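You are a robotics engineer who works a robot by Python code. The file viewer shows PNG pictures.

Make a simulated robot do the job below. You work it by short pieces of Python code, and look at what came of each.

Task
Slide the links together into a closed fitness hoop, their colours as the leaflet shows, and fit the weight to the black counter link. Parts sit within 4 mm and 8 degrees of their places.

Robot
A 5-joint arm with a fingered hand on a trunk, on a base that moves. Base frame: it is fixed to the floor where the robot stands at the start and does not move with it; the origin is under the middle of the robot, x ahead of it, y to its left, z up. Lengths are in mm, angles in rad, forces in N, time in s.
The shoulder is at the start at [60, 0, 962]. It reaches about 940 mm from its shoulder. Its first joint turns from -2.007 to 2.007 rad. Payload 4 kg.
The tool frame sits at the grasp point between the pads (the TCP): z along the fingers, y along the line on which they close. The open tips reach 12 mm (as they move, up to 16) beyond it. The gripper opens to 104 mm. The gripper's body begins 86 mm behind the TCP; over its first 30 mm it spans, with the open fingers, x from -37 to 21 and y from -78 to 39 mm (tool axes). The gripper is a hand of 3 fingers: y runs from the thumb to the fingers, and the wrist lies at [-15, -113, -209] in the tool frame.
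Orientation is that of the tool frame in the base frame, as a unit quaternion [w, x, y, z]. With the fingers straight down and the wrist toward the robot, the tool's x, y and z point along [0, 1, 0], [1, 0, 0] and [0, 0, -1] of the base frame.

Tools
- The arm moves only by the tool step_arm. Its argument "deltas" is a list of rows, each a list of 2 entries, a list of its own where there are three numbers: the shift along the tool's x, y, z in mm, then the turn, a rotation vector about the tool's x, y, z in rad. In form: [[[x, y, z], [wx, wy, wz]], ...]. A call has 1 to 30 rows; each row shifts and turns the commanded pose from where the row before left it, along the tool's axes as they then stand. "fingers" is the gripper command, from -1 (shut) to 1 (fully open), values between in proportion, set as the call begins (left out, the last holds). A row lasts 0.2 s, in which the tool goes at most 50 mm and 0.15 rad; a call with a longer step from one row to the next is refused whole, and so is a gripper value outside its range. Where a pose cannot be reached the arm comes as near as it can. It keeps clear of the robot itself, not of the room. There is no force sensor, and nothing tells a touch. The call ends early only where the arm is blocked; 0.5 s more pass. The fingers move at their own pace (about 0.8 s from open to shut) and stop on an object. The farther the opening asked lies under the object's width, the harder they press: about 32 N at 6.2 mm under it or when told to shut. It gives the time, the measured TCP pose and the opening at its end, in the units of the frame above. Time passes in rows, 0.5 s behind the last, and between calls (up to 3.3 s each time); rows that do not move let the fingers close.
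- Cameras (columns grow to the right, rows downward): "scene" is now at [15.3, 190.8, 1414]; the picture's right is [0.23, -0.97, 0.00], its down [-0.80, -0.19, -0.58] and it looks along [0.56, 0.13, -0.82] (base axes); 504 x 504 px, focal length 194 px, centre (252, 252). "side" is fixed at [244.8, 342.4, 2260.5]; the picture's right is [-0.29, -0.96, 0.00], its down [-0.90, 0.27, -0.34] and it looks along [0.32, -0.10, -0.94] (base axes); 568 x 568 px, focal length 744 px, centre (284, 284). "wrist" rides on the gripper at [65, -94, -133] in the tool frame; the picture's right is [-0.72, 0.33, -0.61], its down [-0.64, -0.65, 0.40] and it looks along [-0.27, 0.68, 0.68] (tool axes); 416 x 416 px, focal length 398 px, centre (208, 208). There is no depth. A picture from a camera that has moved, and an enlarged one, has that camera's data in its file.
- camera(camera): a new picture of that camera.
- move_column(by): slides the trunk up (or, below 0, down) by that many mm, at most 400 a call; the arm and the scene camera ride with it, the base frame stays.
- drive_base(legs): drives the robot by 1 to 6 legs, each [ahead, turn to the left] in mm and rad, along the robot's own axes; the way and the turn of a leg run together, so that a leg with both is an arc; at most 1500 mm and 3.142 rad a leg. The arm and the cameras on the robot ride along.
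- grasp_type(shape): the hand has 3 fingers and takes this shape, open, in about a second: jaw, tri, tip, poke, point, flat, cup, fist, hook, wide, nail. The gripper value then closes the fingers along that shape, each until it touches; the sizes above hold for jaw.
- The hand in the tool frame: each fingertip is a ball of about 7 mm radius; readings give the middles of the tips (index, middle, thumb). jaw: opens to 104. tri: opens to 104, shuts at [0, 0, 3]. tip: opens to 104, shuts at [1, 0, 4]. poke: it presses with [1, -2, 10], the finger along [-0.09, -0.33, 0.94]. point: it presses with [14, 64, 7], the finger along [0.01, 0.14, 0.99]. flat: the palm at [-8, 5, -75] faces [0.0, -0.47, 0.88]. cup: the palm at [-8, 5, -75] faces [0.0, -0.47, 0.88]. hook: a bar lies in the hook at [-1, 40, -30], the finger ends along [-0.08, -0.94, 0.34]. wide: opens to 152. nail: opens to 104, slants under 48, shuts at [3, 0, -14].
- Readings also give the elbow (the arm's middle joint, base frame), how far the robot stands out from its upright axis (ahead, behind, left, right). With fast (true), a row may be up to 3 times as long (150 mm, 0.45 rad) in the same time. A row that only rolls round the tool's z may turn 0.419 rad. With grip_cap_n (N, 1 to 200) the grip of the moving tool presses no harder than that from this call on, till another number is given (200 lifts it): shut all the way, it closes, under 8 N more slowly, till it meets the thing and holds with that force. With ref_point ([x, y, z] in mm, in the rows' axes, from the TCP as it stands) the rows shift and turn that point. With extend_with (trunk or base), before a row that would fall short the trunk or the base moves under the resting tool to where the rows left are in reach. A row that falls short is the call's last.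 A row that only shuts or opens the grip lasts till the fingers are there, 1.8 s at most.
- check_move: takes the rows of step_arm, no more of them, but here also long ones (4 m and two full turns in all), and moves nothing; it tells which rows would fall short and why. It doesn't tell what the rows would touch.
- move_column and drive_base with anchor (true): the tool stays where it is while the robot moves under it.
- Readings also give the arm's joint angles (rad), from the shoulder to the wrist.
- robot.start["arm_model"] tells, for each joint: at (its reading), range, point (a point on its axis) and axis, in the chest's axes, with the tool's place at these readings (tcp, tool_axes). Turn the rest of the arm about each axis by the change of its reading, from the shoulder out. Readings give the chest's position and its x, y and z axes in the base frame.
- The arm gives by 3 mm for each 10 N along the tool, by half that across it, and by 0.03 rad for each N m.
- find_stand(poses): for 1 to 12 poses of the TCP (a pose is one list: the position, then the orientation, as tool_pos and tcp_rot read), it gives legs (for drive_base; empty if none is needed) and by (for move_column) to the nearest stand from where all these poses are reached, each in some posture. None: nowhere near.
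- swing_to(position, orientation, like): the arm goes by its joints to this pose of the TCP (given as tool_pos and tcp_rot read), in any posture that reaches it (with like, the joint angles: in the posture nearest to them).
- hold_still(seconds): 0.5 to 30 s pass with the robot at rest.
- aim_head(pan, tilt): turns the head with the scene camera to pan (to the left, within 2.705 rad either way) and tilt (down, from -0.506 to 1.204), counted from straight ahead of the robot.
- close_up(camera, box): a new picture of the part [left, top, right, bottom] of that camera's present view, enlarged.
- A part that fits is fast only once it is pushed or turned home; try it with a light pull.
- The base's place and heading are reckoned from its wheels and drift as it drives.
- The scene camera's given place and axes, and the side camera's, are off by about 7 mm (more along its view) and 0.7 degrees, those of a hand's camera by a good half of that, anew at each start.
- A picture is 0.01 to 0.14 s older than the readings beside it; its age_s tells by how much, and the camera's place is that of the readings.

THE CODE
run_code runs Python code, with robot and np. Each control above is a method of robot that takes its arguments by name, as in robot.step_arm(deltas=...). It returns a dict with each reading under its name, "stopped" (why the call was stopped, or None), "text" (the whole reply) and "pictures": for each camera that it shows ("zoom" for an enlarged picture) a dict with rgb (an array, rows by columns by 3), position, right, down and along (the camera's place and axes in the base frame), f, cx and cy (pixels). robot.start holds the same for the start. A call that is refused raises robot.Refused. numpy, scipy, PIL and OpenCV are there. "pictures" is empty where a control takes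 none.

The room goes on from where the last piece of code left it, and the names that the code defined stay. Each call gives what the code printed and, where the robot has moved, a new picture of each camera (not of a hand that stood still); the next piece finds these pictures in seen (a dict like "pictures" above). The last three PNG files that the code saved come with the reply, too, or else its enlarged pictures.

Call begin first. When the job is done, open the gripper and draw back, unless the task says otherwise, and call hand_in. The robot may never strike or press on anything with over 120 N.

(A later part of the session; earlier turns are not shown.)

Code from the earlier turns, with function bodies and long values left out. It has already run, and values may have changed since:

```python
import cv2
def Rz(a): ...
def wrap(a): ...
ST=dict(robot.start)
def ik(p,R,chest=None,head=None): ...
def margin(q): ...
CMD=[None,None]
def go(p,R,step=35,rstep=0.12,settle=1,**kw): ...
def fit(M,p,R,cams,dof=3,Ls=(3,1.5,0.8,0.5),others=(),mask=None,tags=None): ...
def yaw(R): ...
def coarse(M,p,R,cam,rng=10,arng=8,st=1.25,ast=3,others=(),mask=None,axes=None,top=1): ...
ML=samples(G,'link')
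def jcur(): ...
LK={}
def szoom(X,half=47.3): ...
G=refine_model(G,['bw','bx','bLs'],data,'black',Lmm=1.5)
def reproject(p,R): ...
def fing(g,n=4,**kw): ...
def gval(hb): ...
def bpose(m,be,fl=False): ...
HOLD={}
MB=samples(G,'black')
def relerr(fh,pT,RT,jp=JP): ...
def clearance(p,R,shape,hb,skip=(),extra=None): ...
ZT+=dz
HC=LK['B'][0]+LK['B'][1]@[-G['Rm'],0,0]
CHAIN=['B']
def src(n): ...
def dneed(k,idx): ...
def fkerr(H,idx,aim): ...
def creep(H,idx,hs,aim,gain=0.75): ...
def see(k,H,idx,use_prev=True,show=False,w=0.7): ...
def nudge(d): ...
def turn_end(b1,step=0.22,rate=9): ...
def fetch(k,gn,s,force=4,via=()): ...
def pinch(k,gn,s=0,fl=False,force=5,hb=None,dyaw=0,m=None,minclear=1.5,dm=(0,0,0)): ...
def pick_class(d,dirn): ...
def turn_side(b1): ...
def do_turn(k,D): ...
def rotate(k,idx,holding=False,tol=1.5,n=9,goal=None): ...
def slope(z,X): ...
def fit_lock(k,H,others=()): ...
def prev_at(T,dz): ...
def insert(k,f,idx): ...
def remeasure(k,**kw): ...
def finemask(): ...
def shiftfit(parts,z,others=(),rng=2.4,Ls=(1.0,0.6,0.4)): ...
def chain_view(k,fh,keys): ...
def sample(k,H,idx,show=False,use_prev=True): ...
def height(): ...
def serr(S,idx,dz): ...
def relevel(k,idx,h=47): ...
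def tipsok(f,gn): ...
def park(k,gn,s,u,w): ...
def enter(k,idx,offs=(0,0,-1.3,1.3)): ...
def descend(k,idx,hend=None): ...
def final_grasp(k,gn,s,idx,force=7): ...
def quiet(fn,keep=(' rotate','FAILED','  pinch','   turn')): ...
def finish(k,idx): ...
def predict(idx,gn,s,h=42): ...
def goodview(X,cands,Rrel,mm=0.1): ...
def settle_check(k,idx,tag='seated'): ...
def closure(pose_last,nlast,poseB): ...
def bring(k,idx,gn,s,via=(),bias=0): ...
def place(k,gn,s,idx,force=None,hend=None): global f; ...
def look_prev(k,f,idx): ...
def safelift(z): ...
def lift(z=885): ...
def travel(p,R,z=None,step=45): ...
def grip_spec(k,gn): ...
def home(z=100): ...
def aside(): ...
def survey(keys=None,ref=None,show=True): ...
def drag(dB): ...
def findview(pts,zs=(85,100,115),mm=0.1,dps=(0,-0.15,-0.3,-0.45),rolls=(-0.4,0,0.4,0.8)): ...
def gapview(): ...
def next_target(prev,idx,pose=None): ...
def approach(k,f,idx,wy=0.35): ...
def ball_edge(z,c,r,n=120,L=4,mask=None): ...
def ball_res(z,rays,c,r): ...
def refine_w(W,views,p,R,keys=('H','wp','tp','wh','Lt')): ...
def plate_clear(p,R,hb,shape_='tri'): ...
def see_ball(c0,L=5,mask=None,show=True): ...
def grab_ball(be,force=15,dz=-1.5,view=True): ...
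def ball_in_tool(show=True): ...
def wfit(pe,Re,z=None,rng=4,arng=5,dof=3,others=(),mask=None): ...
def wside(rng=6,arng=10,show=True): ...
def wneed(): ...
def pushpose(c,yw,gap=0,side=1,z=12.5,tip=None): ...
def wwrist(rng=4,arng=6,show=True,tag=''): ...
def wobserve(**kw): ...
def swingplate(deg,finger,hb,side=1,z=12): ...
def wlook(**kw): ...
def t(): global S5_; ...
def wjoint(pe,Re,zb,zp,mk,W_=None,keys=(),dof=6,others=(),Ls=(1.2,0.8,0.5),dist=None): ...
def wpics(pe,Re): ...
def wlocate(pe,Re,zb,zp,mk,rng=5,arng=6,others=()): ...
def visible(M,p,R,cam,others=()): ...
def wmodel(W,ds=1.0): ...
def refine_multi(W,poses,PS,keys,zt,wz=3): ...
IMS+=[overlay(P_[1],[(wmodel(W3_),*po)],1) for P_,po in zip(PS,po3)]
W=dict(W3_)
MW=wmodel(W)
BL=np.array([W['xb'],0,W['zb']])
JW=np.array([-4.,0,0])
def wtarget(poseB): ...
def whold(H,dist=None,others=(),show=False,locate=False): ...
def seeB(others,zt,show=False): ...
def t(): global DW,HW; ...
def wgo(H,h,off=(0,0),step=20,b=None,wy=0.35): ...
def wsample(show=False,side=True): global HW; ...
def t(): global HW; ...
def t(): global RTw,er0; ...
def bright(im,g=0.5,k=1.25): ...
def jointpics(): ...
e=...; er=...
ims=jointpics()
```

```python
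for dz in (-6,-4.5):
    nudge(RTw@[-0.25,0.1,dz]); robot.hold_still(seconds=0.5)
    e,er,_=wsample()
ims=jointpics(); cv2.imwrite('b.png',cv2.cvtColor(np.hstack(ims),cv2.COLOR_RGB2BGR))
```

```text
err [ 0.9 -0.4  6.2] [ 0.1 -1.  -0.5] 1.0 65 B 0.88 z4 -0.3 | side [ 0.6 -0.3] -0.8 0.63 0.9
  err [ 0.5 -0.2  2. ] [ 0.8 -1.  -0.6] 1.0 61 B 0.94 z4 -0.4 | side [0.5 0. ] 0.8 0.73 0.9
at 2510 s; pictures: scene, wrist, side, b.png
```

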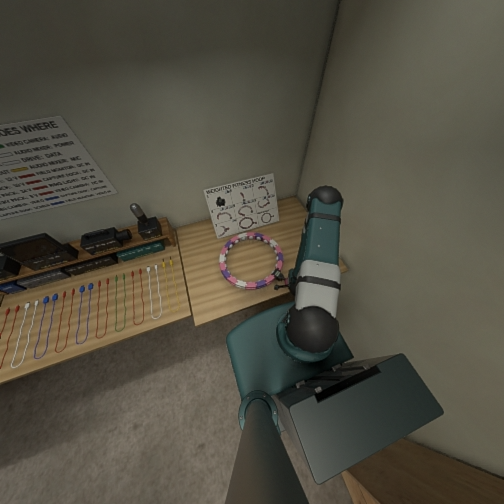

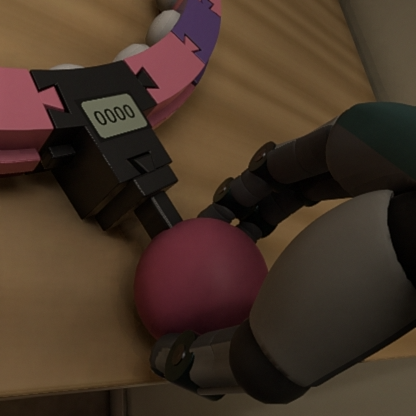

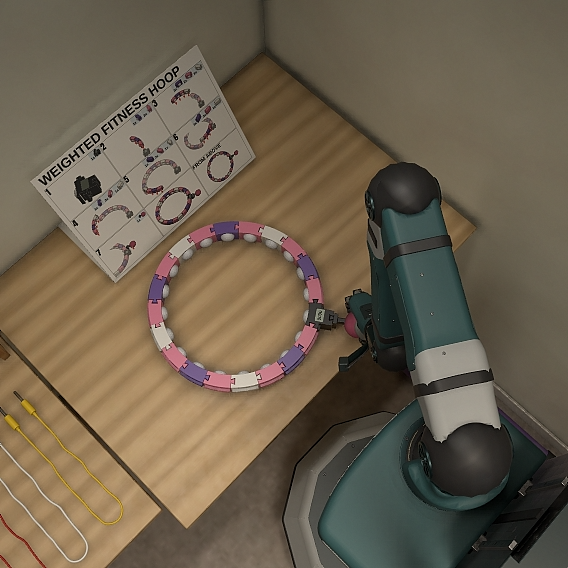

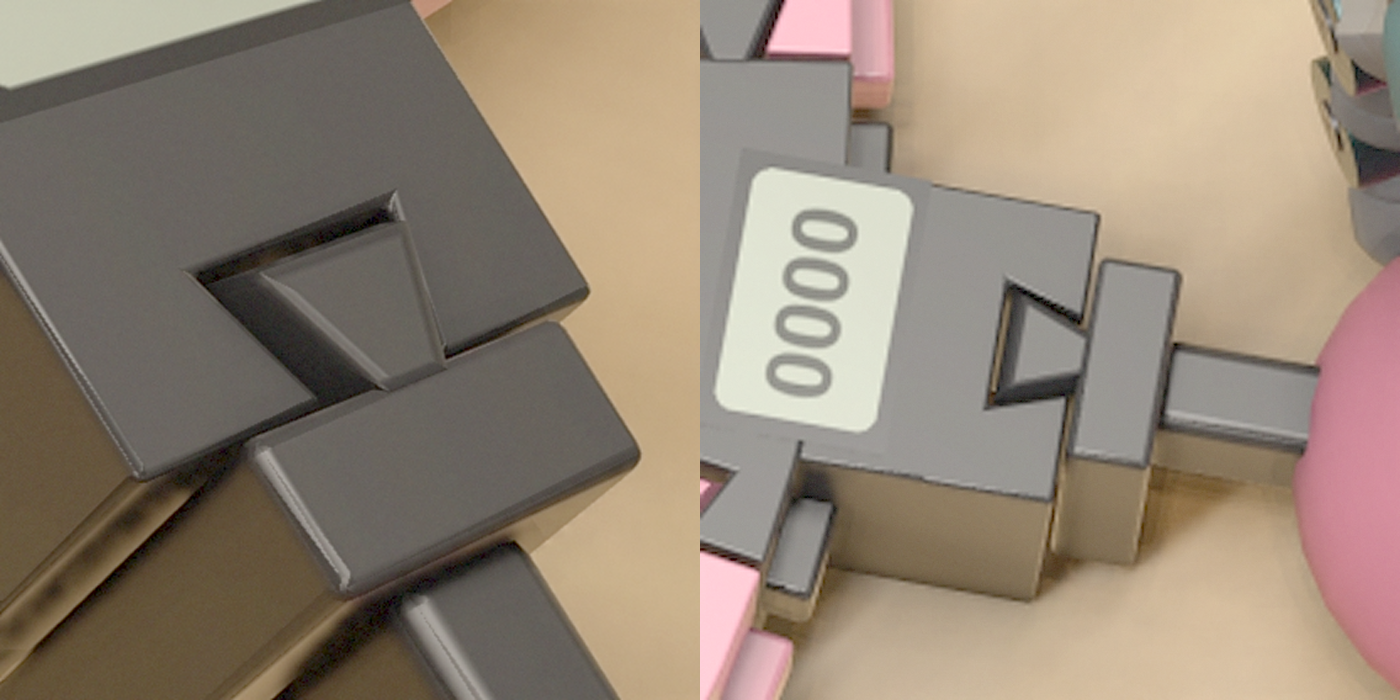

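```python
nudge(RTw@[-0.1,0.0,-2.0]); robot.hold_still(seconds=0.5)
e,er,_=wsample()
print(jcur()[0]-CMD[0])
ims=jointpics(); cv2.imwrite('b.png',cv2.cvtColor(np.hstack(ims),cv2.COLOR_RGB2BGR))
```

```text
err [ 0.4 -0.3  0.1] [ 0.6 -1.6 -0.6] 0.94 49 B 0.92 z4 -0.1 | side [-0.3 -0.4] 1.7 0.6 0.92
[-0.976 -2.793  0.937]
at 2511 s; pictures: scene, wrist, side, b.png
```

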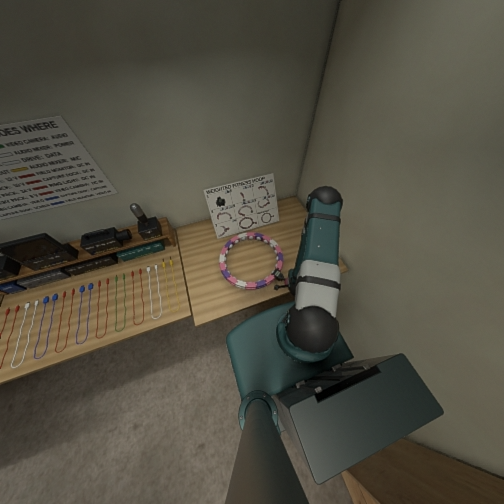

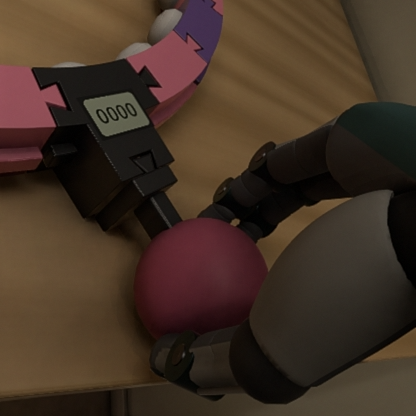

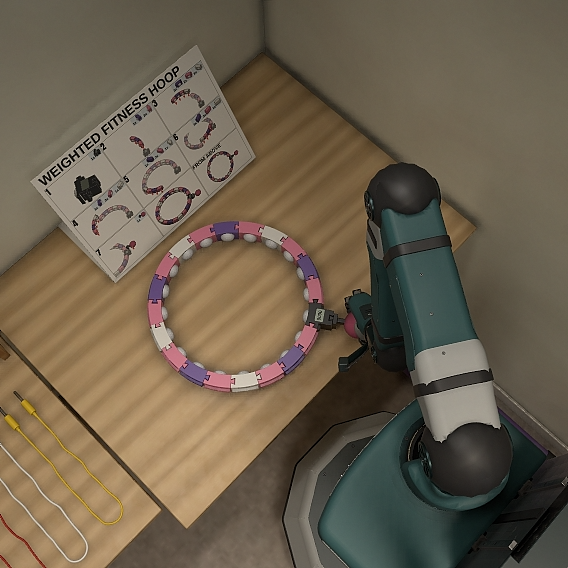

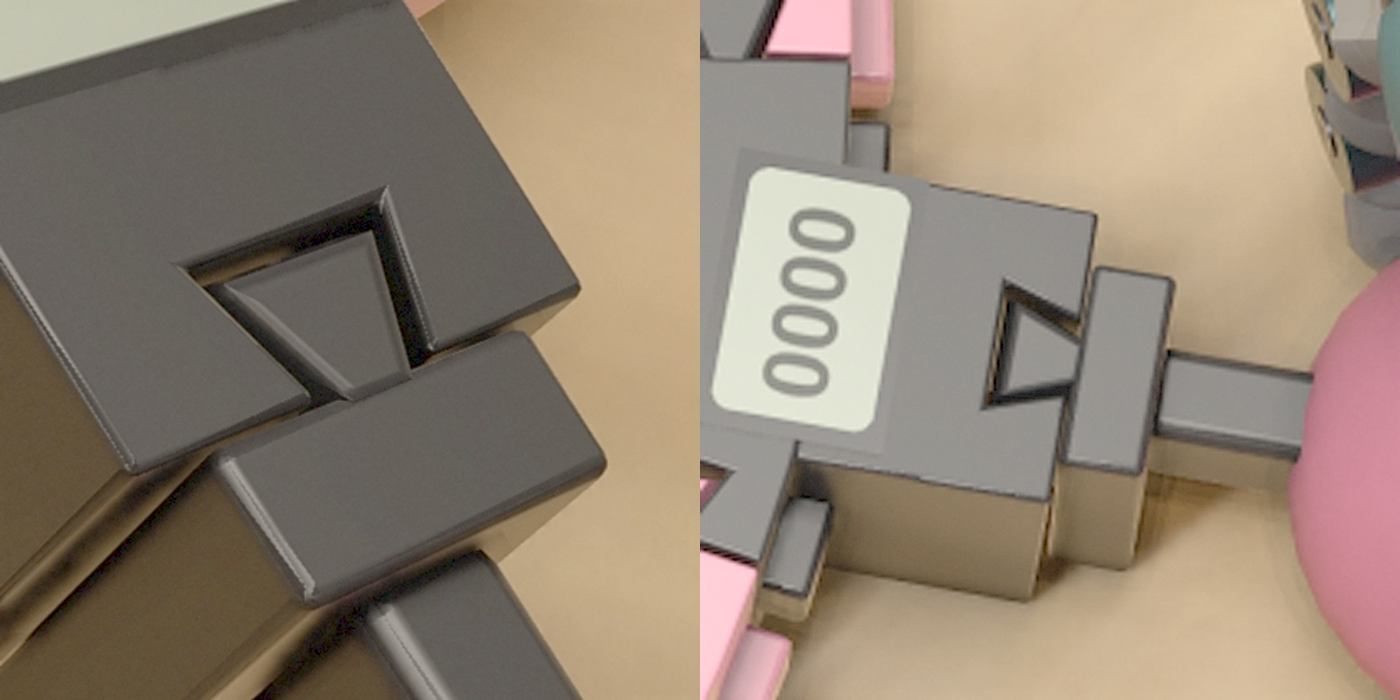

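```python
fing(-1,n=3,grip_cap_n=5); fing(gval(44),n=6)
print(ST['grip_width'], np.array(ST['fingertips']).round(1).tolist())
pT,RT=wtarget(LK['B']); LK['WT']=(pT,RT)
c=pT+RT@BL; print('ball',c.round(1),[round(float(np.linalg.norm(np.array(t)-c)-W['r']-7),1) for t in ST['fingertips']])
ims=jointpics(); cv2.imwrite('b.png',cv2.cvtColor(np.hstack(ims),cv2.COLOR_RGB2BGR))
for z in (60,75,85,100): 
    p=np.r_[CMD[0][:2],ZT+z];print(z,margin(ik(p,reproject(p,CMD[1]))))
print(CMD[0][2]-ZT)
```

```text
75.5 [[8.2, 43.4, 4.0], [-7.3, 44.0, 4.3], [-0.3, -44.9, 2.6]]
ball [620.6  76.  806.7] [974.3, 983.5, 987.2]
60 0.15734279591674882
75 0.12148579819570005
85 0.09834330143761738
100 0.06482763278124049
29.88984874880748
at 2514 s; pictures: scene, wrist, side, b.png
```

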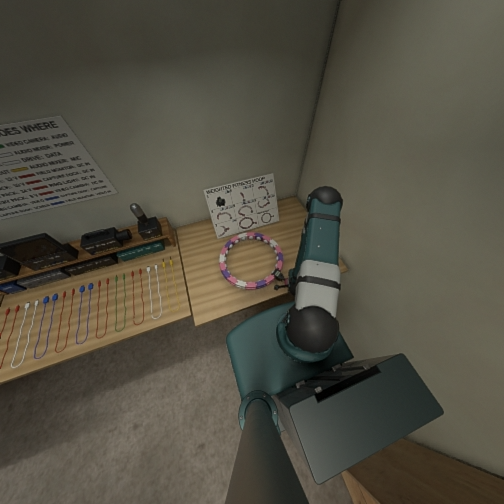

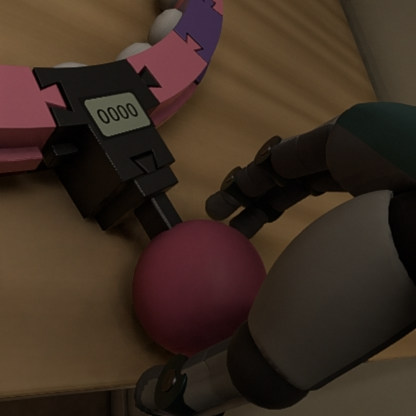

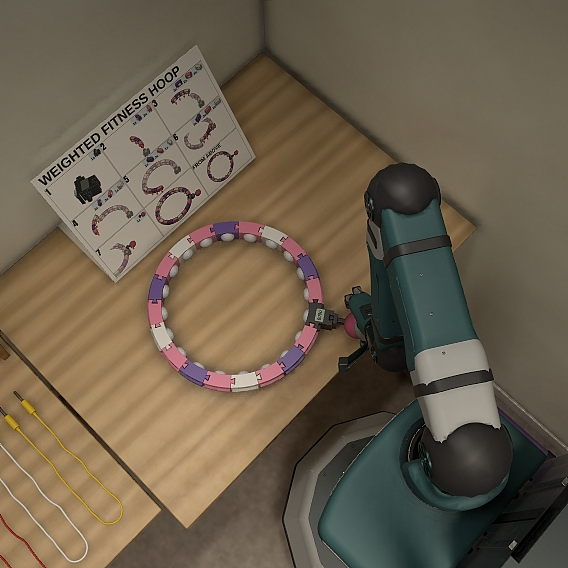

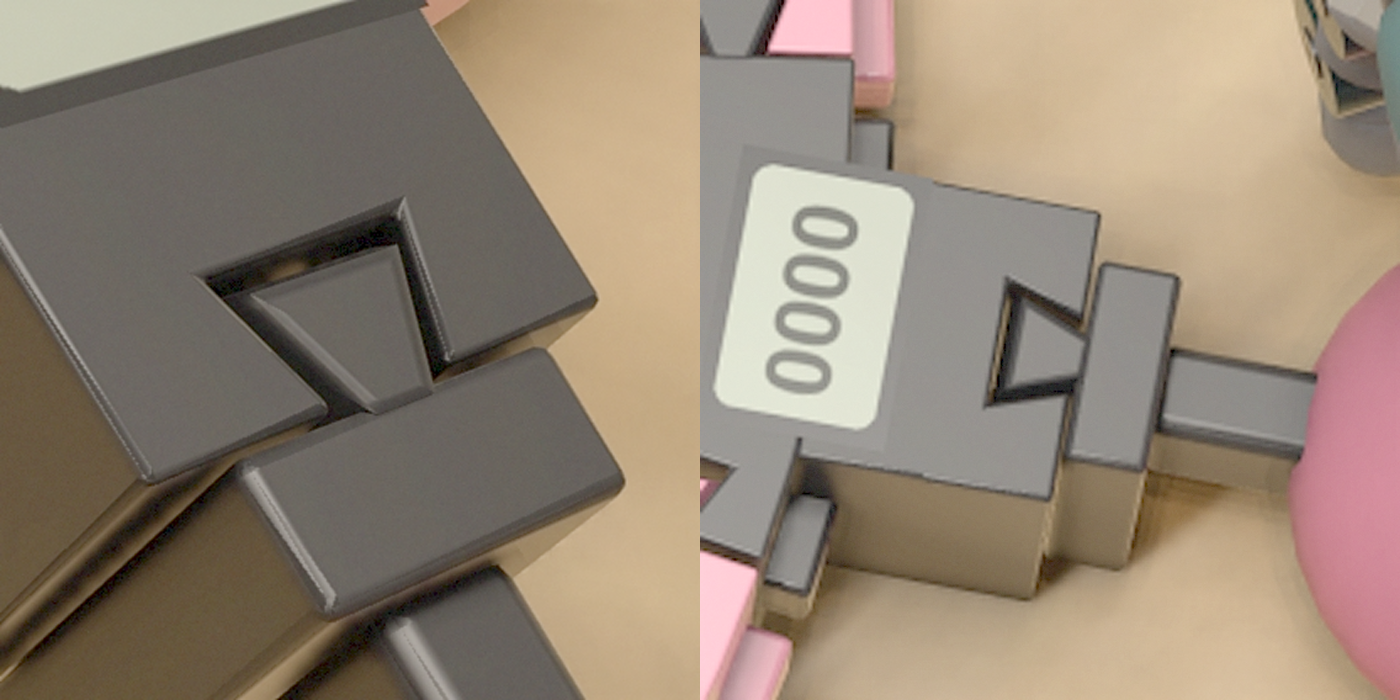

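```python
p=np.r_[CMD[0][:2],ZT+55];go(p,reproject(p,CMD[1]),step=6,settle=0)
p=np.r_[CMD[0][:2],ZT+86];go(p,reproject(p,CMD[1]),step=12)
HOLD.clear()
ims=jointpics(); cv2.imwrite('b.png',cv2.cvtColor(np.hstack(ims),cv2.COLOR_RGB2BGR))
```

```text
at 2516 s; pictures: scene, wrist, side, b.png
```

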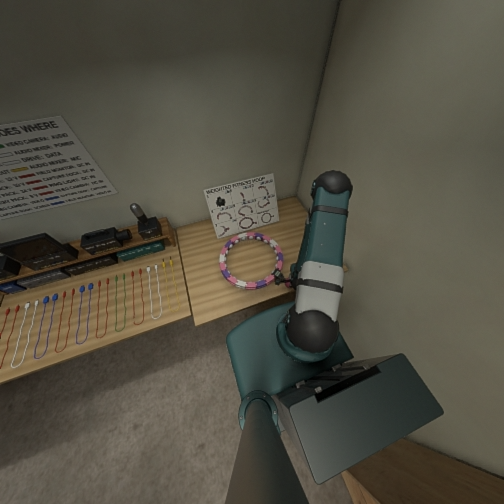

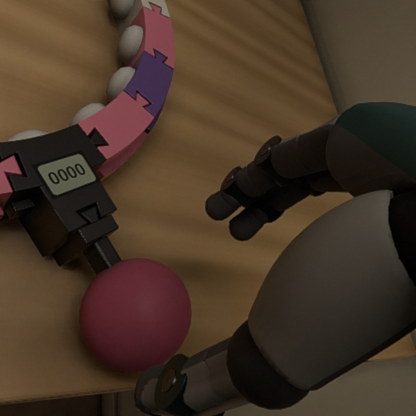

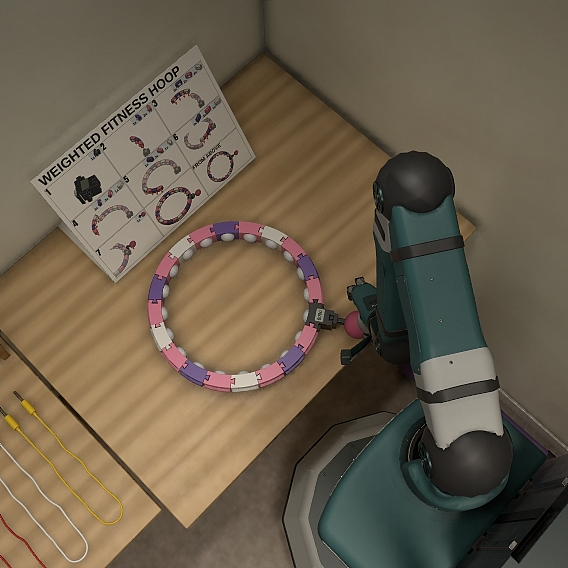

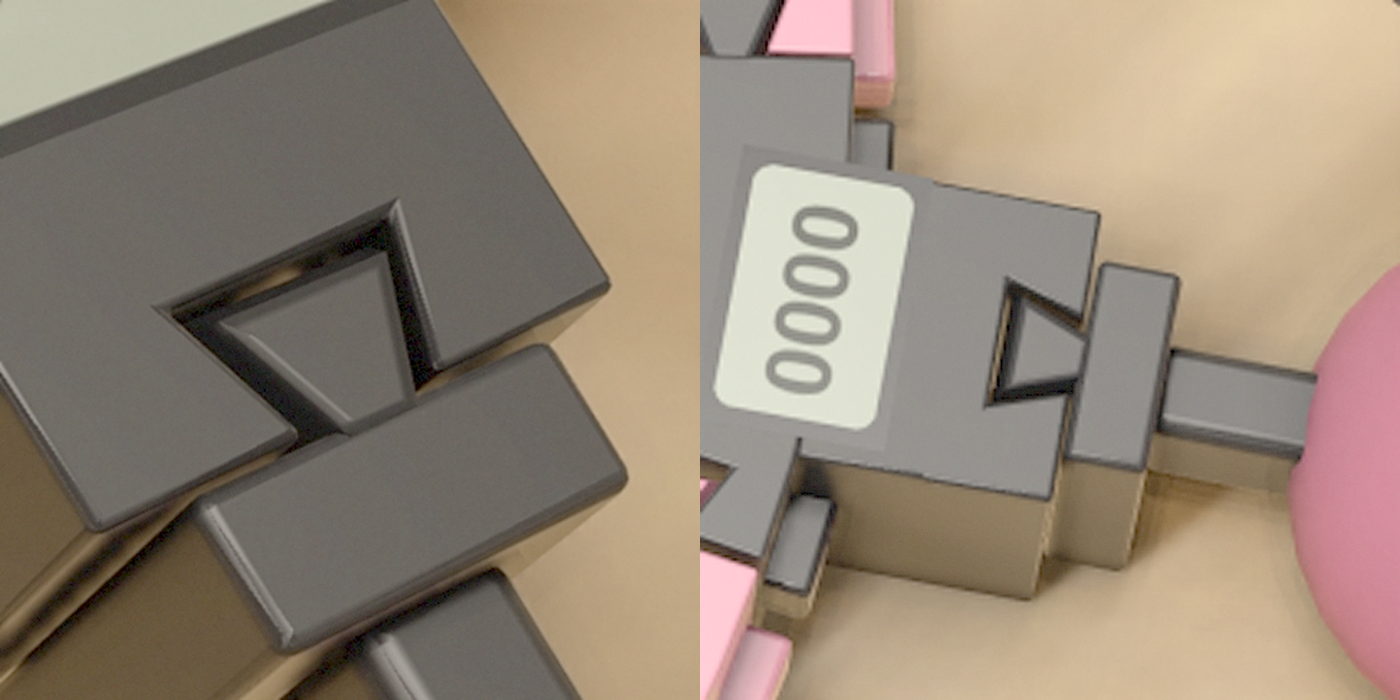

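```python
aside()
S6_=survey(ref=S5_[0])
pB,RB_=S6_[0]['B'][:2]
zs=szoom(pB+RB_@[50,0,30],47.3)
pT,RT=wtarget((pB,RB_)); 
c=coarse(MW,pT,RT,zs,rng=3,arng=3,st=0.5,ast=1.5,others=[(MB,pB,RB_)]);sW=fit(MW,c[1],c[2],[zs],dof=3,Ls=(0.9,0.6,0.5),others=[(MB,pB,RB_)]);print(relerr(sW,pT,RT,jp=JW),sW[2])
z1=robot.close_up(camera='side',box=[130,190,390,450])['pictures']['zoom']['rgb']
z2=robot.close_up(camera='side',box=[25,40,275,290])['pictures']['zoom']['rgb']
cv2.imwrite('b.png',cv2.cvtColor(np.hstack([cv2.resize(bright(z),(800,800),interpolation=cv2.INTER_CUBIC) for z in (z1,z2)]),cv2.COLOR_RGB2BGR))
print(CHAIN)
```

```text
centre [374.6 249.3] NB -56.29 R 165.8
 radial [-1.1 -0.7  0.3  1.6  1.1 -0.1  0.4  1.1  0.8 -0.  -1.  -1.3 -1.5 -0.8  0.5  1.3  0.8  0.2 -0.4 -1.2]
 tangen [ 0.2 -0.1  0.3  0.2 -0.2 -0.1  0.6  0.2 -0.4 -0.4  0.2  1.2  1.1  0.8  0.1 -0.3 -0.7 -1.3 -0.7 -0.7]
 yaw    [-0.6 -0.4 -1.7 -0.1  1.6  0.2 -1.7  0.5  0.5  1.4  0.8  0.7  0.2 -1.3 -0.8  0.1  0.4 -0.3  0.9 -0.3]
 inl 0.74
 moved  [0.9 0.3 0.  0.  0.  0.  0.  0.  0.  0.  0.  0.  0.  0.  0.  0.  0.  0.  0.2 0.3]
(array([ 0.359, -0.143, -0.   ]), array([ 0.   ,  0.   , -0.015])) {'inl': 0.8, 'n': 50, 'mad': 0.058}
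['B', 'P7', 'V2', 'P4', 'W1', 'P3', 'V4', 'P8', 'W2', 'P5', 'V3', 'P9', 'W4', 'P2', 'V5', 'P1', 'W3', 'P6', 'V1', 'P10']
at 2521 s; pictures: scene, wrist, side, b.png
```

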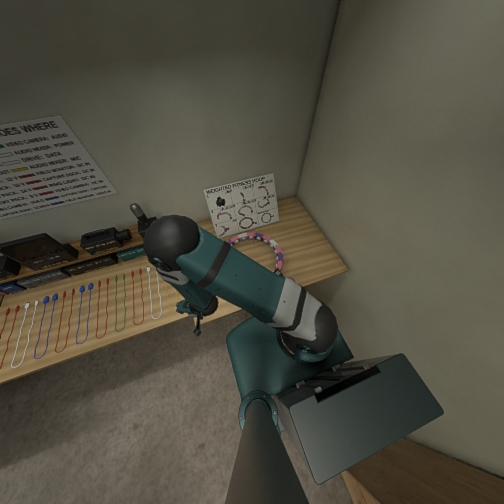

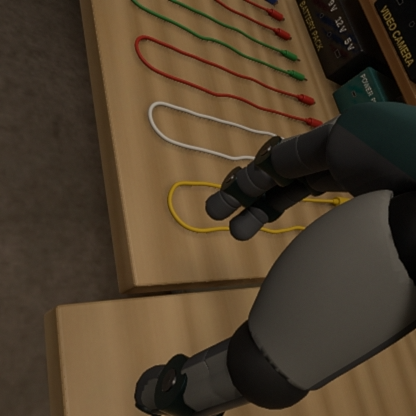

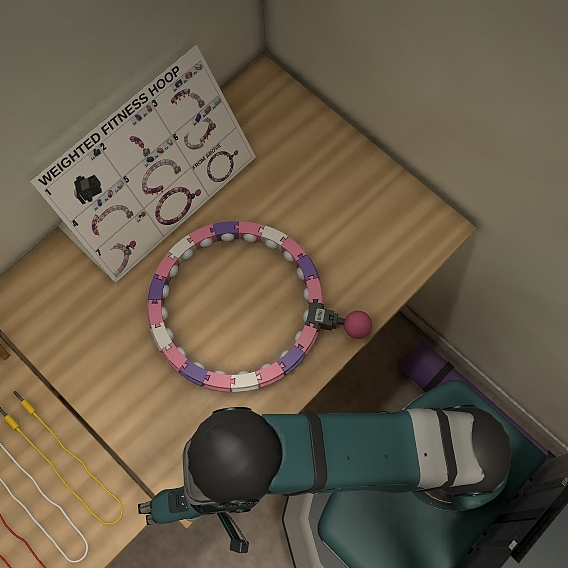

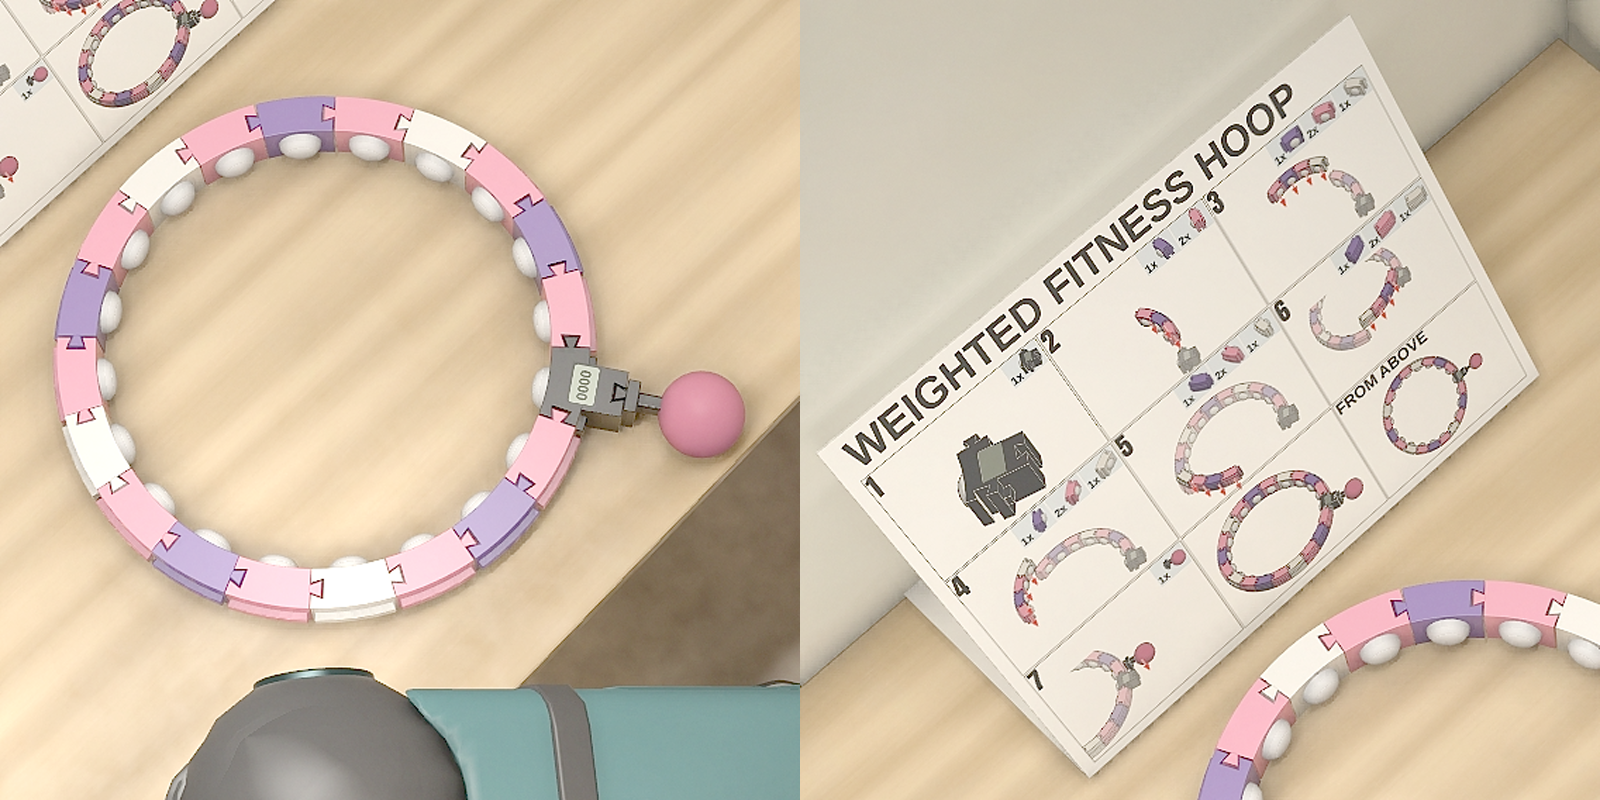

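```python
print(G)
def report(S,Rm=None):
    Rm=Rm or G['Rm'];o=S[0];n=len(CHAIN)
    def nom(i): a=np.radians(18)*i;return np.array([Rm*np.cos(a)-Rm,Rm*np.sin(a),0]),a
    pB,RB_=o['B'][:2];E=np.array([RB_.T@(o[k][0]-pB)-nom(i)[0] for i,k in enumerate(CHAIN)])
    print('in B frame',np.linalg.norm(E[:,:2],axis=1).round(1));print(' x',E[:,0].round(1));print(' y',E[:,1].round(1))
    N=np.array([o[CHAIN[i]][1].T@(o[CHAIN[(i+1)%n]][0]-o[CHAIN[i]][0])-nom(1)[0] for i in range(n)])
    print('neighbour',np.linalg.norm(N[:,:2],axis=1).round(1))
    print('nb yaw',np.array([np.degrees(wrap(yaw(o[CHAIN[(i+1)%n]][1])-yaw(o[CHAIN[i]][1])))-18 for i in range(n)]).round(1))
report(S6_)
z2=robot.close_up(camera='side',box=[196,138,251,193])['pictures']['zoom']['rgb']
z3=robot.close_up(camera='side',box=[145,172,210,237])['pictures']['zoom']['rgb']
cv2.imwrite('b.png',cv2.cvtColor(np.hstack([cv2.resize(bright(z),(800,800),interpolation=cv2.INTER_CUBIC) for z in (z2,z3)]),cv2.COLOR_RGB2BGR))
```

```text
{'Rm': 165.8, 'T': np.float64(25.79398605602922), 'H': np.float64(37.944429591694565), 'g': 0.7, 'wm': np.float64(8.228390456977959), 'wb': np.float64(13.829324574093993), 'Ls': np.float64(8.500920919345207), 'wn': np.float64(6.911371909753494), 'wh': np.float64(12.426573106911633), 'Lt': np.float64(8.099270664595291), 'ch': 1.3, 'chz': np.float64(2.9597865570126385), 'rz0': np.float64(14.439837665076304), 'rz1': np.float64(23.419376606848594), 'rp': np.float64(5.1010487085655845), 'rg': np.float64(2.137426487324835), 'bw': np.float64(31.914929026160507), 'bx': np.float64(38.483847439685825), 'bLs': np.float64(8.051831669112223)}
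in B frame [0.  0.6 0.2 0.7 0.4 2.1 2.6 2.4 2.5 3.3 4.4 5.4 5.1 4.6 4.1 4.1 3.3 2.5 1.7 0.6]
 x [ 0.  -0.1  0.2  0.5  0.1 -0.4 -1.2 -1.  -0.3  0.8  2.1  3.3  4.   3.7  2.7  2.6  2.3  1.6  1.4  0.3]
 y [ 0.  -0.6 -0.1  0.5 -0.4 -2.1 -2.3 -2.2 -2.5 -3.2 -3.8 -4.2 -3.3 -2.7 -3.  -3.2 -2.4 -1.9 -0.9 -0.6]
neighbour [0.6 0.7 0.5 0.5 0.4 1.  1.  0.4 0.3 0.5 0.6 0.6 0.7 0.7 0.1 0.3 0.4 0.8 0.3 0.5]
nb yaw [ 0.2 -1.3  1.7  1.7 -1.4 -1.9  2.3 -0.   0.9 -0.6 -0.  -0.6 -1.5  0.5  0.9  0.3 -0.7  1.3 -1.2 -0.3]
at 2521 s; pictures: b.png
```

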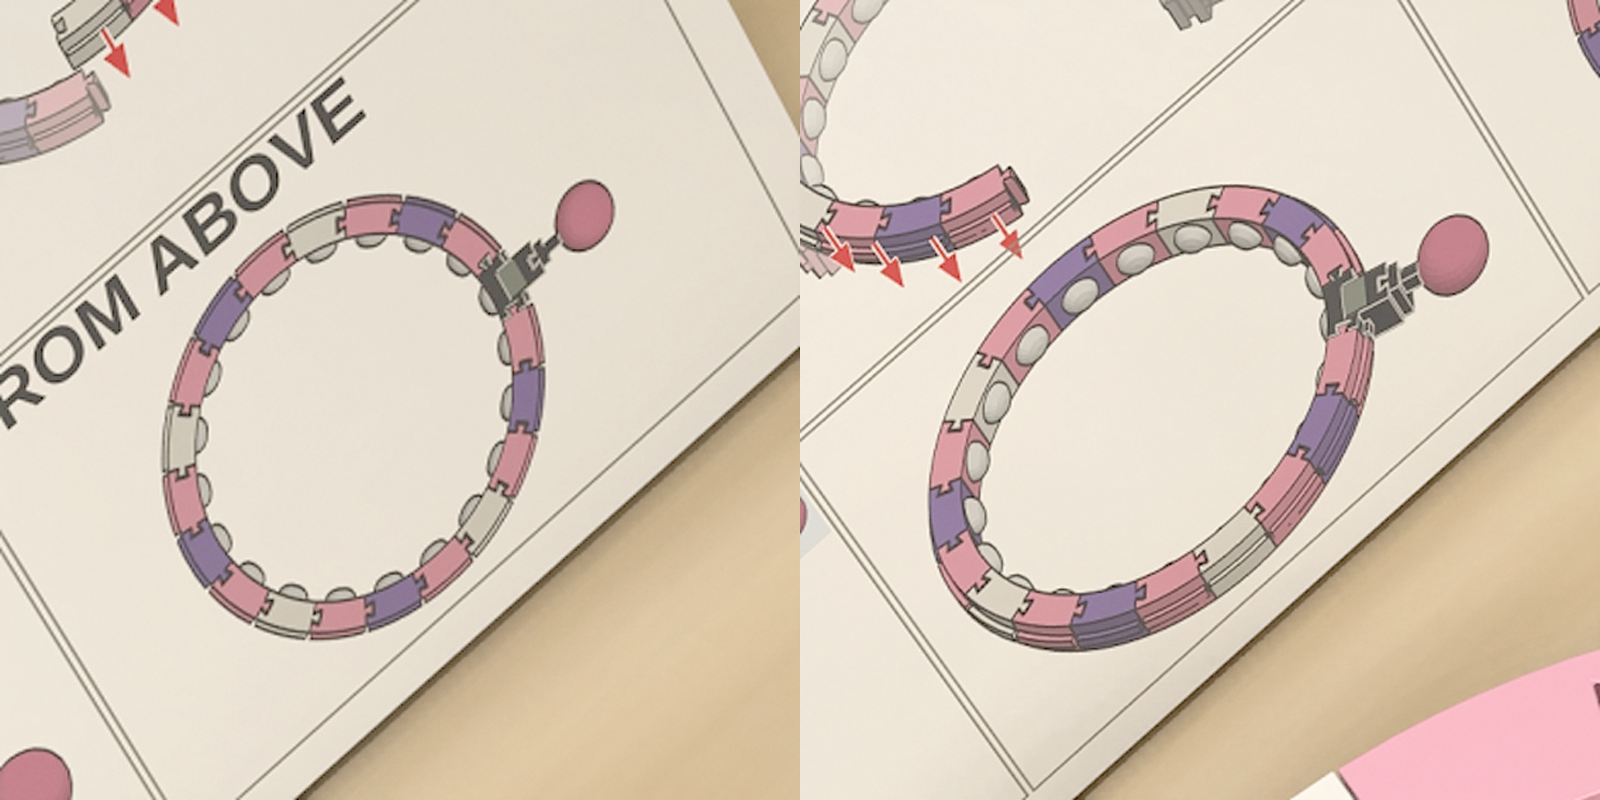

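```python
def Bfine(S,n=2):
    o=S[0];pB,RB_=o['B'][:2];oth=[(ML,*o[j][:2]) for j in ('P7','P10')]+[(MW,*wtarget(o['B']))];out=[]
    for i in range(n):
        zs=szoom(pB+RB_@[14+3*i,2*i,25],47.3/1.3);s=fit(MB,pB,RB_,[zs],dof=3,Ls=(1.0,0.7,0.5),others=oth)
        v=s[0][:2]-S[1][:2];out.append(np.degrees(wrap(yaw(s[1])-np.arctan2(v[1],v[0]))))
    return np.round(out,2)
print(Bfine(S6_,4))
```

```text
[-0.94 -0.9  -0.94 -0.82]
at 2521 s; pictures: 3775_zoom.png, 3776_zoom.png, 3777_zoom.png
```

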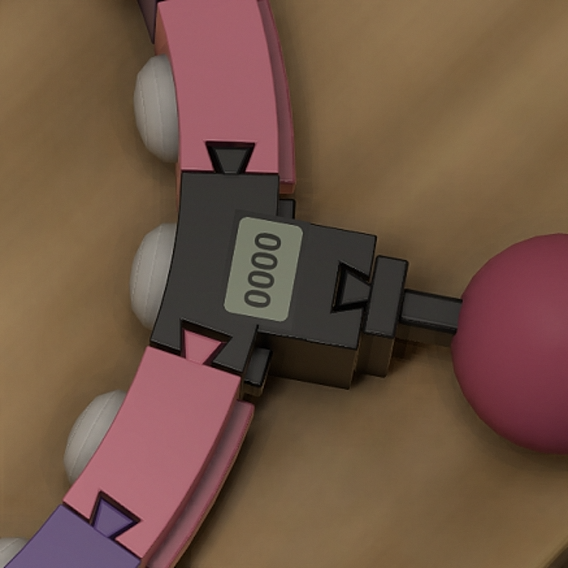

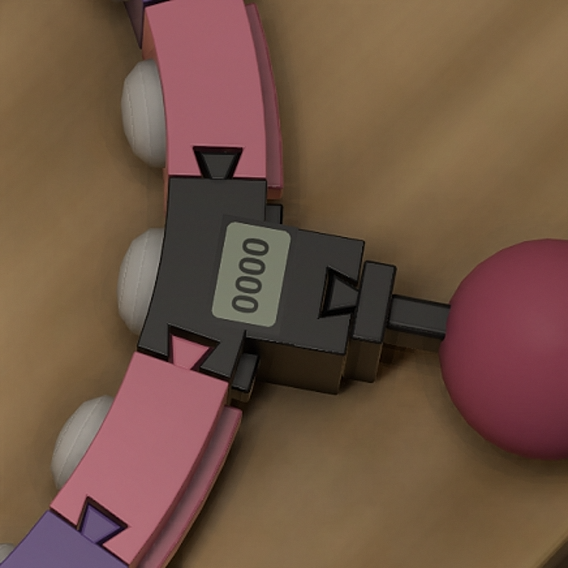

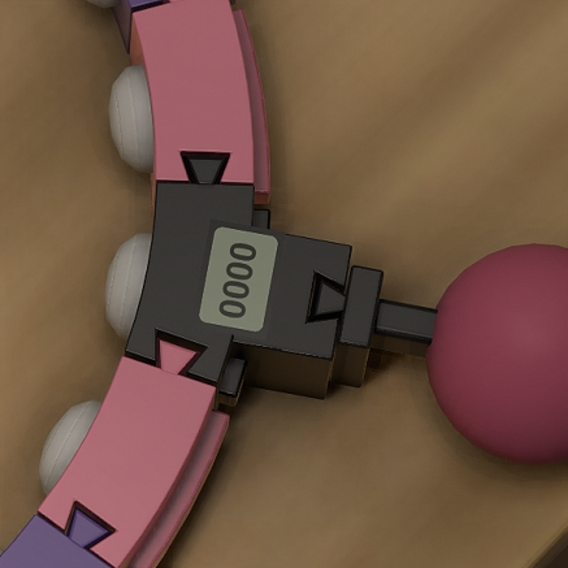

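```python
pw,Rw=LK['WT'];c=pw+Rw@BL
p,R=bpose(c+[0,0,-1.5],0.0);print(clearance(p,R,'tri',44,skip=('WT',)),plate_clear(p,R,44),margin(ik(p,R)))
ph,Rh=bpose(np.r_[HC[:2],ZT+115],0);go(ph,Rh,step=40,settle=0)
ph,Rh=bpose(np.r_[HC[:2],ZT+92],0);go(ph,Rh,step=40,settle=0)
pv=np.r_[p[:2],ZT+90];print(margin(ik(pv,reproject(pv,R))));go(pv,reproject(pv,R),step=25)
IMS.clear();c2,n,mad,z=see_ball(c);print((c2-c).round(1),n,mad)
cv2.imwrite('b.png',cv2.cvtColor(IMS[-1],cv2.COLOR_RGB2BGR));IMS.clear()
```

```text
(17.1, 'table') (25.1, 7.2) 0.23868258789538954
0.08968683957437884
[-2.3  1.4  0.4] 112 0.08
at 2528 s; pictures: scene, wrist, side, b.png
```

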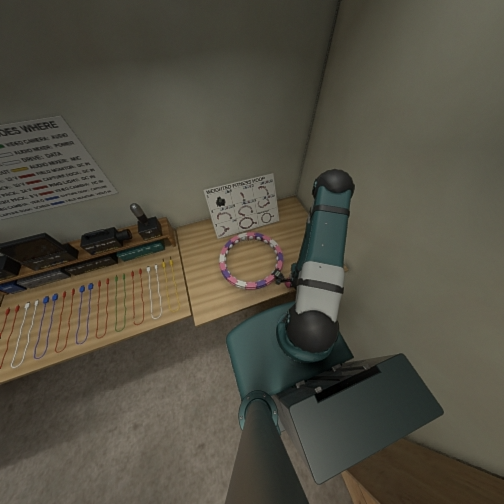

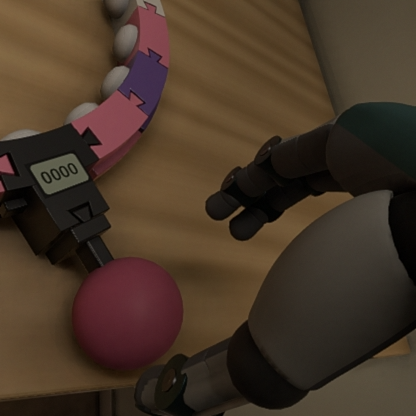

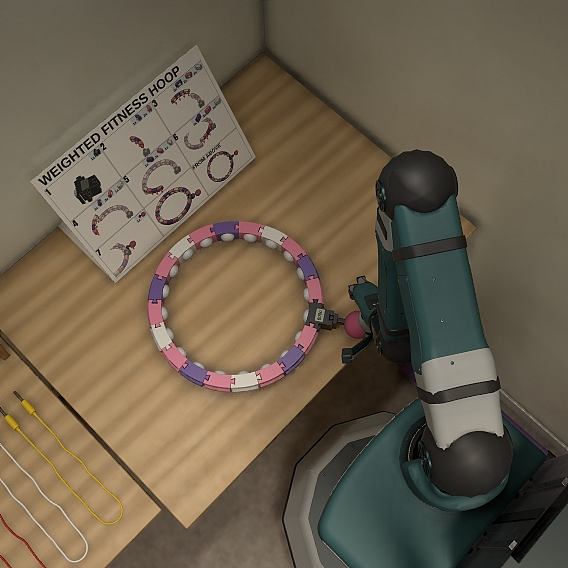

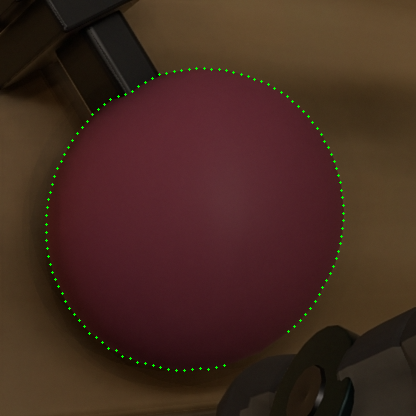

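```python
cin=HW[0]+HW[1]@BL;print('ball in tool when held',cin.round(1))
c=c2.copy();p,R=bpose(c+[0,0,-1.5],0.0)
b1=CMD[0]-jcur()[0];p1=p+b1*0.7;go(np.r_[p1[:2],ZT+70],reproject(p1,R),step=10,settle=0);go(p1+[0,0,1],reproject(p1,R),step=8)
pj,Rj=jcur();c3,n,mad,z=see_ball(c,L=4);print((Rj.T@(c3-pj)).round(1),n,mad,(c3-c).round(1),'height',c3[2]-ZT, 'dist',np.linalg.norm(c3-z['position']),DW)
print((Rj@(Rj.T@(c3-pj)-cin)).round(1))
cv2.imwrite('b.png',cv2.cvtColor(IMS[-1],cv2.COLOR_RGB2BGR));IMS.clear()
```

```text
ball in tool when held [0.5 0.2 2. ]
[ 1.6 -0.2  2. ] 58 0.1 [-0.3  0.1  0.6] height 27.61890735786858 dist 172.90233033981136 173.51128215030528
[-0.3  1.2 -0. ]
at 2531 s; pictures: scene, wrist, side, b.png
```

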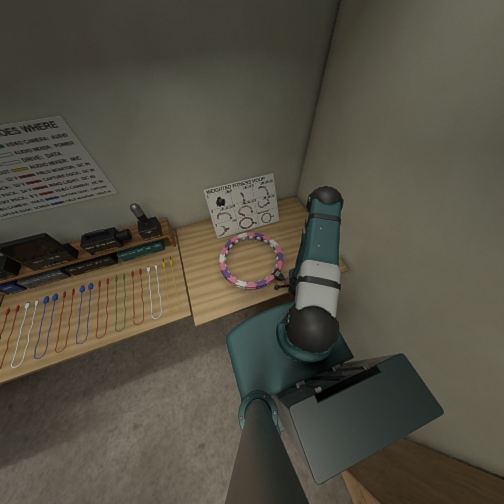

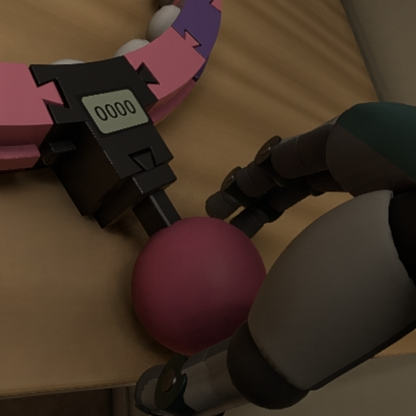

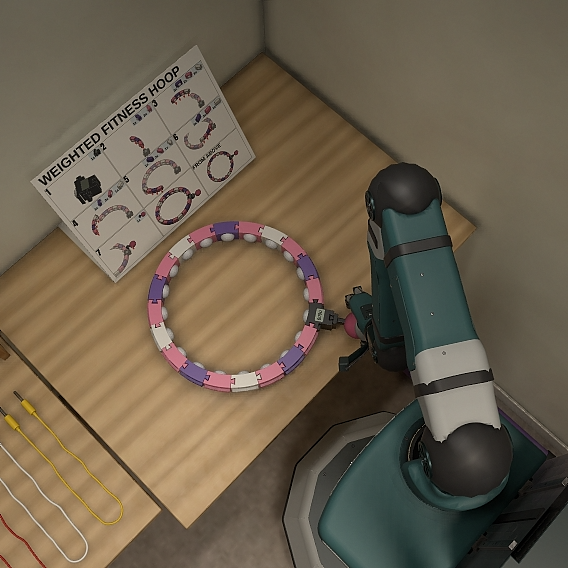

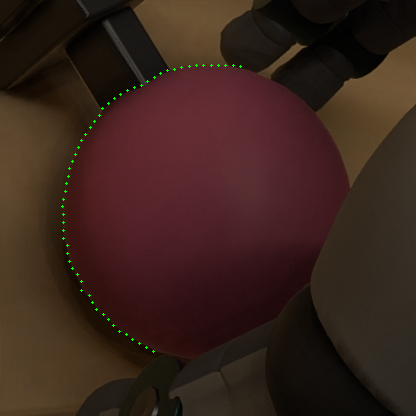

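```python
CUR={k:v[:2] for k,v in S6_[0].items()};CUR['WT']=sW[:2]
def Bstate():
    pB,RB_=CUR['B'];p0,R0=S6_[0]['B'][:2];ys=[];ps=[]
    for i in range(2):
        zs=szoom(pB+RB_@[14+5*i,2*i,25],47.3/1.3);oth=[(ML,*CUR[j]) for j in ('P7','P10')]+[(MW,*CUR['WT'])]
        c=coarse(MB,pB,RB_,zs,rng=2,arng=1.5,st=0.5,ast=0.75,others=oth);s=fit(MB,c[1],c[2],[zs],dof=3,Ls=(1.0,0.7,0.5),others=oth);ps.append(s[0]);ys.append(yaw(s[1]))
    CUR['B']=(np.mean(ps,0),Rz(np.mean(ys)));pB,RB_=CUR['B']
    zs=szoom(pB+RB_@[45,0,25],47.3/1.3);oth=[(MB,pB,RB_)];c=coarse(MW,*wtarget(CUR['B']),zs,rng=2,arng=4.5,st=0.5,ast=1.5,others=oth);s=fit(MW,c[1],c[2],[zs],dof=3,Ls=(0.9,0.6,0.5),others=oth);CUR['WT']=s[:2]
    e,er=relerr(s,*wtarget(CUR['B']),jp=JW);v=pB[:2]-S6_[1][:2]
    print('B shift',(R0.T@(pB-p0))[:2].round(2),'yaw off radial',np.degrees(wrap(np.array(ys)-np.arctan2(v[1],v[0]))).round(2),'| weight',e[:2].round(2),er[2].round(1),s[2]['inl'])
Bstate()
fing(-1,n=8,grip_cap_n=10);print(ST['grip_width'])
Bstate()
```

```text
B shift [-0.03  0.07] yaw off radial [-0.81 -0.79] | weight [ 0.4  -0.11] 0.0 0.79
49.7
B shift [-0.03  0.1 ] yaw off radial [-0.88 -0.85] | weight [ 0.42 -0.07] -0.4 0.84
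at 2534 s; pictures: scene, wrist, side, 3791_zoom.png, 3792_zoom.png, 3793_zoom.png
```

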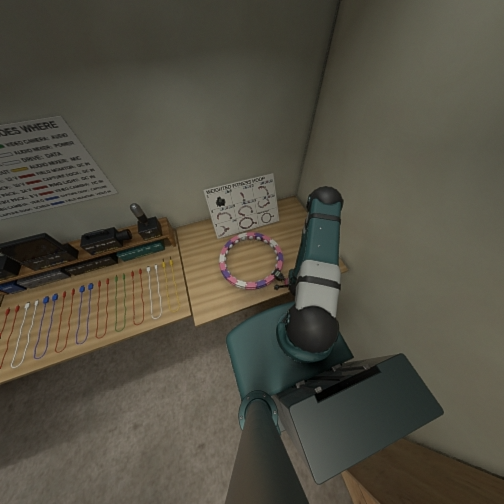

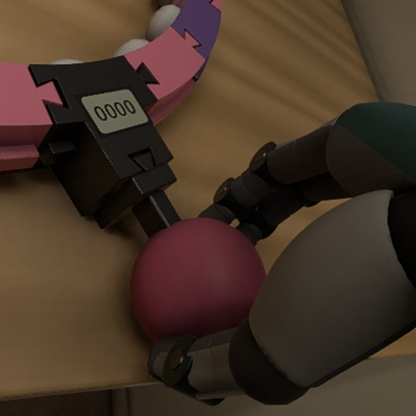

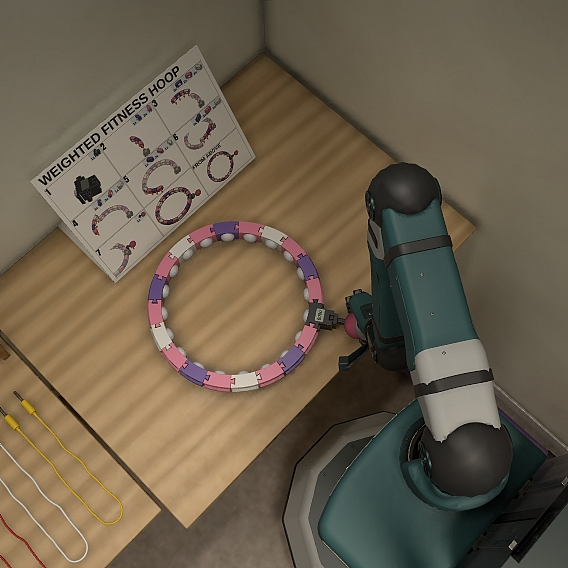

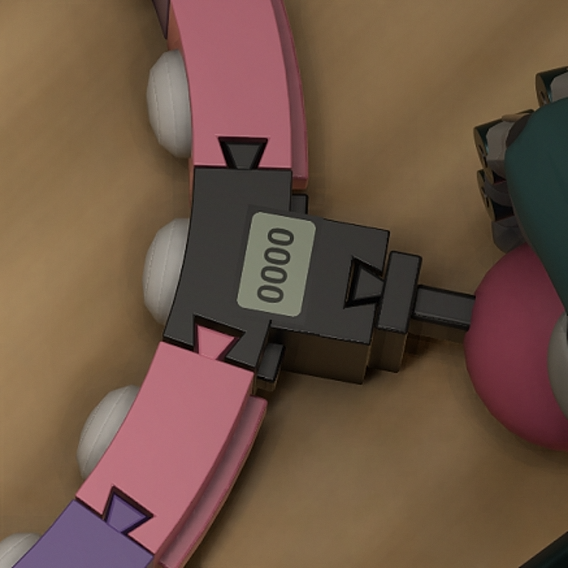

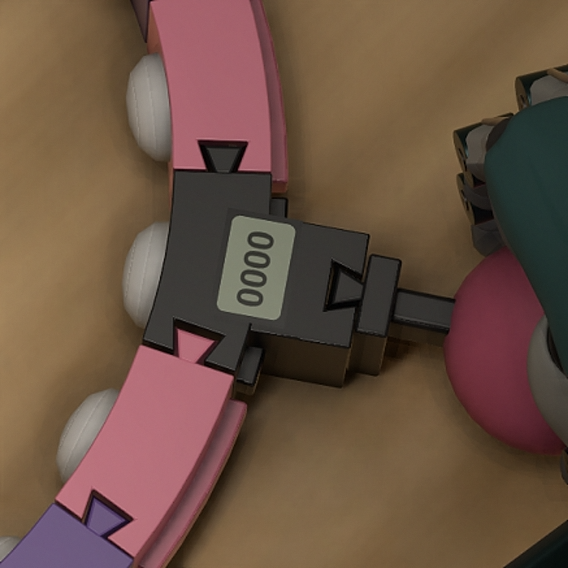

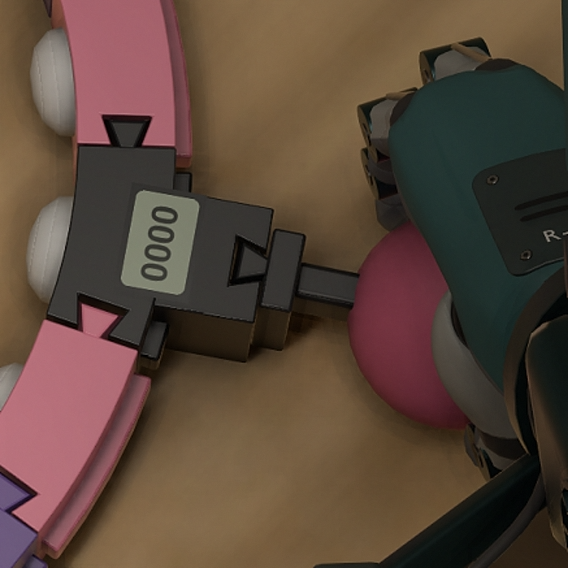

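```python
fing(-1,n=3,grip_cap_n=16)
Bstate()
nudge(RTw@[1.0,0.8,0.2]); robot.hold_still(seconds=0.5); Bstate()
```

```text
B shift [-0.01  0.12] yaw off radial [-0.87 -0.83] | weight [ 0.42 -0.01] -0.4 0.86
B shift [0.12 0.21] yaw off radial [-0.68 -0.65] | weight [0.69 0.19] -0.8 0.98
at 2535 s; pictures: scene, wrist, side, 3801_zoom.png, 3802_zoom.png, 3803_zoom.png
```

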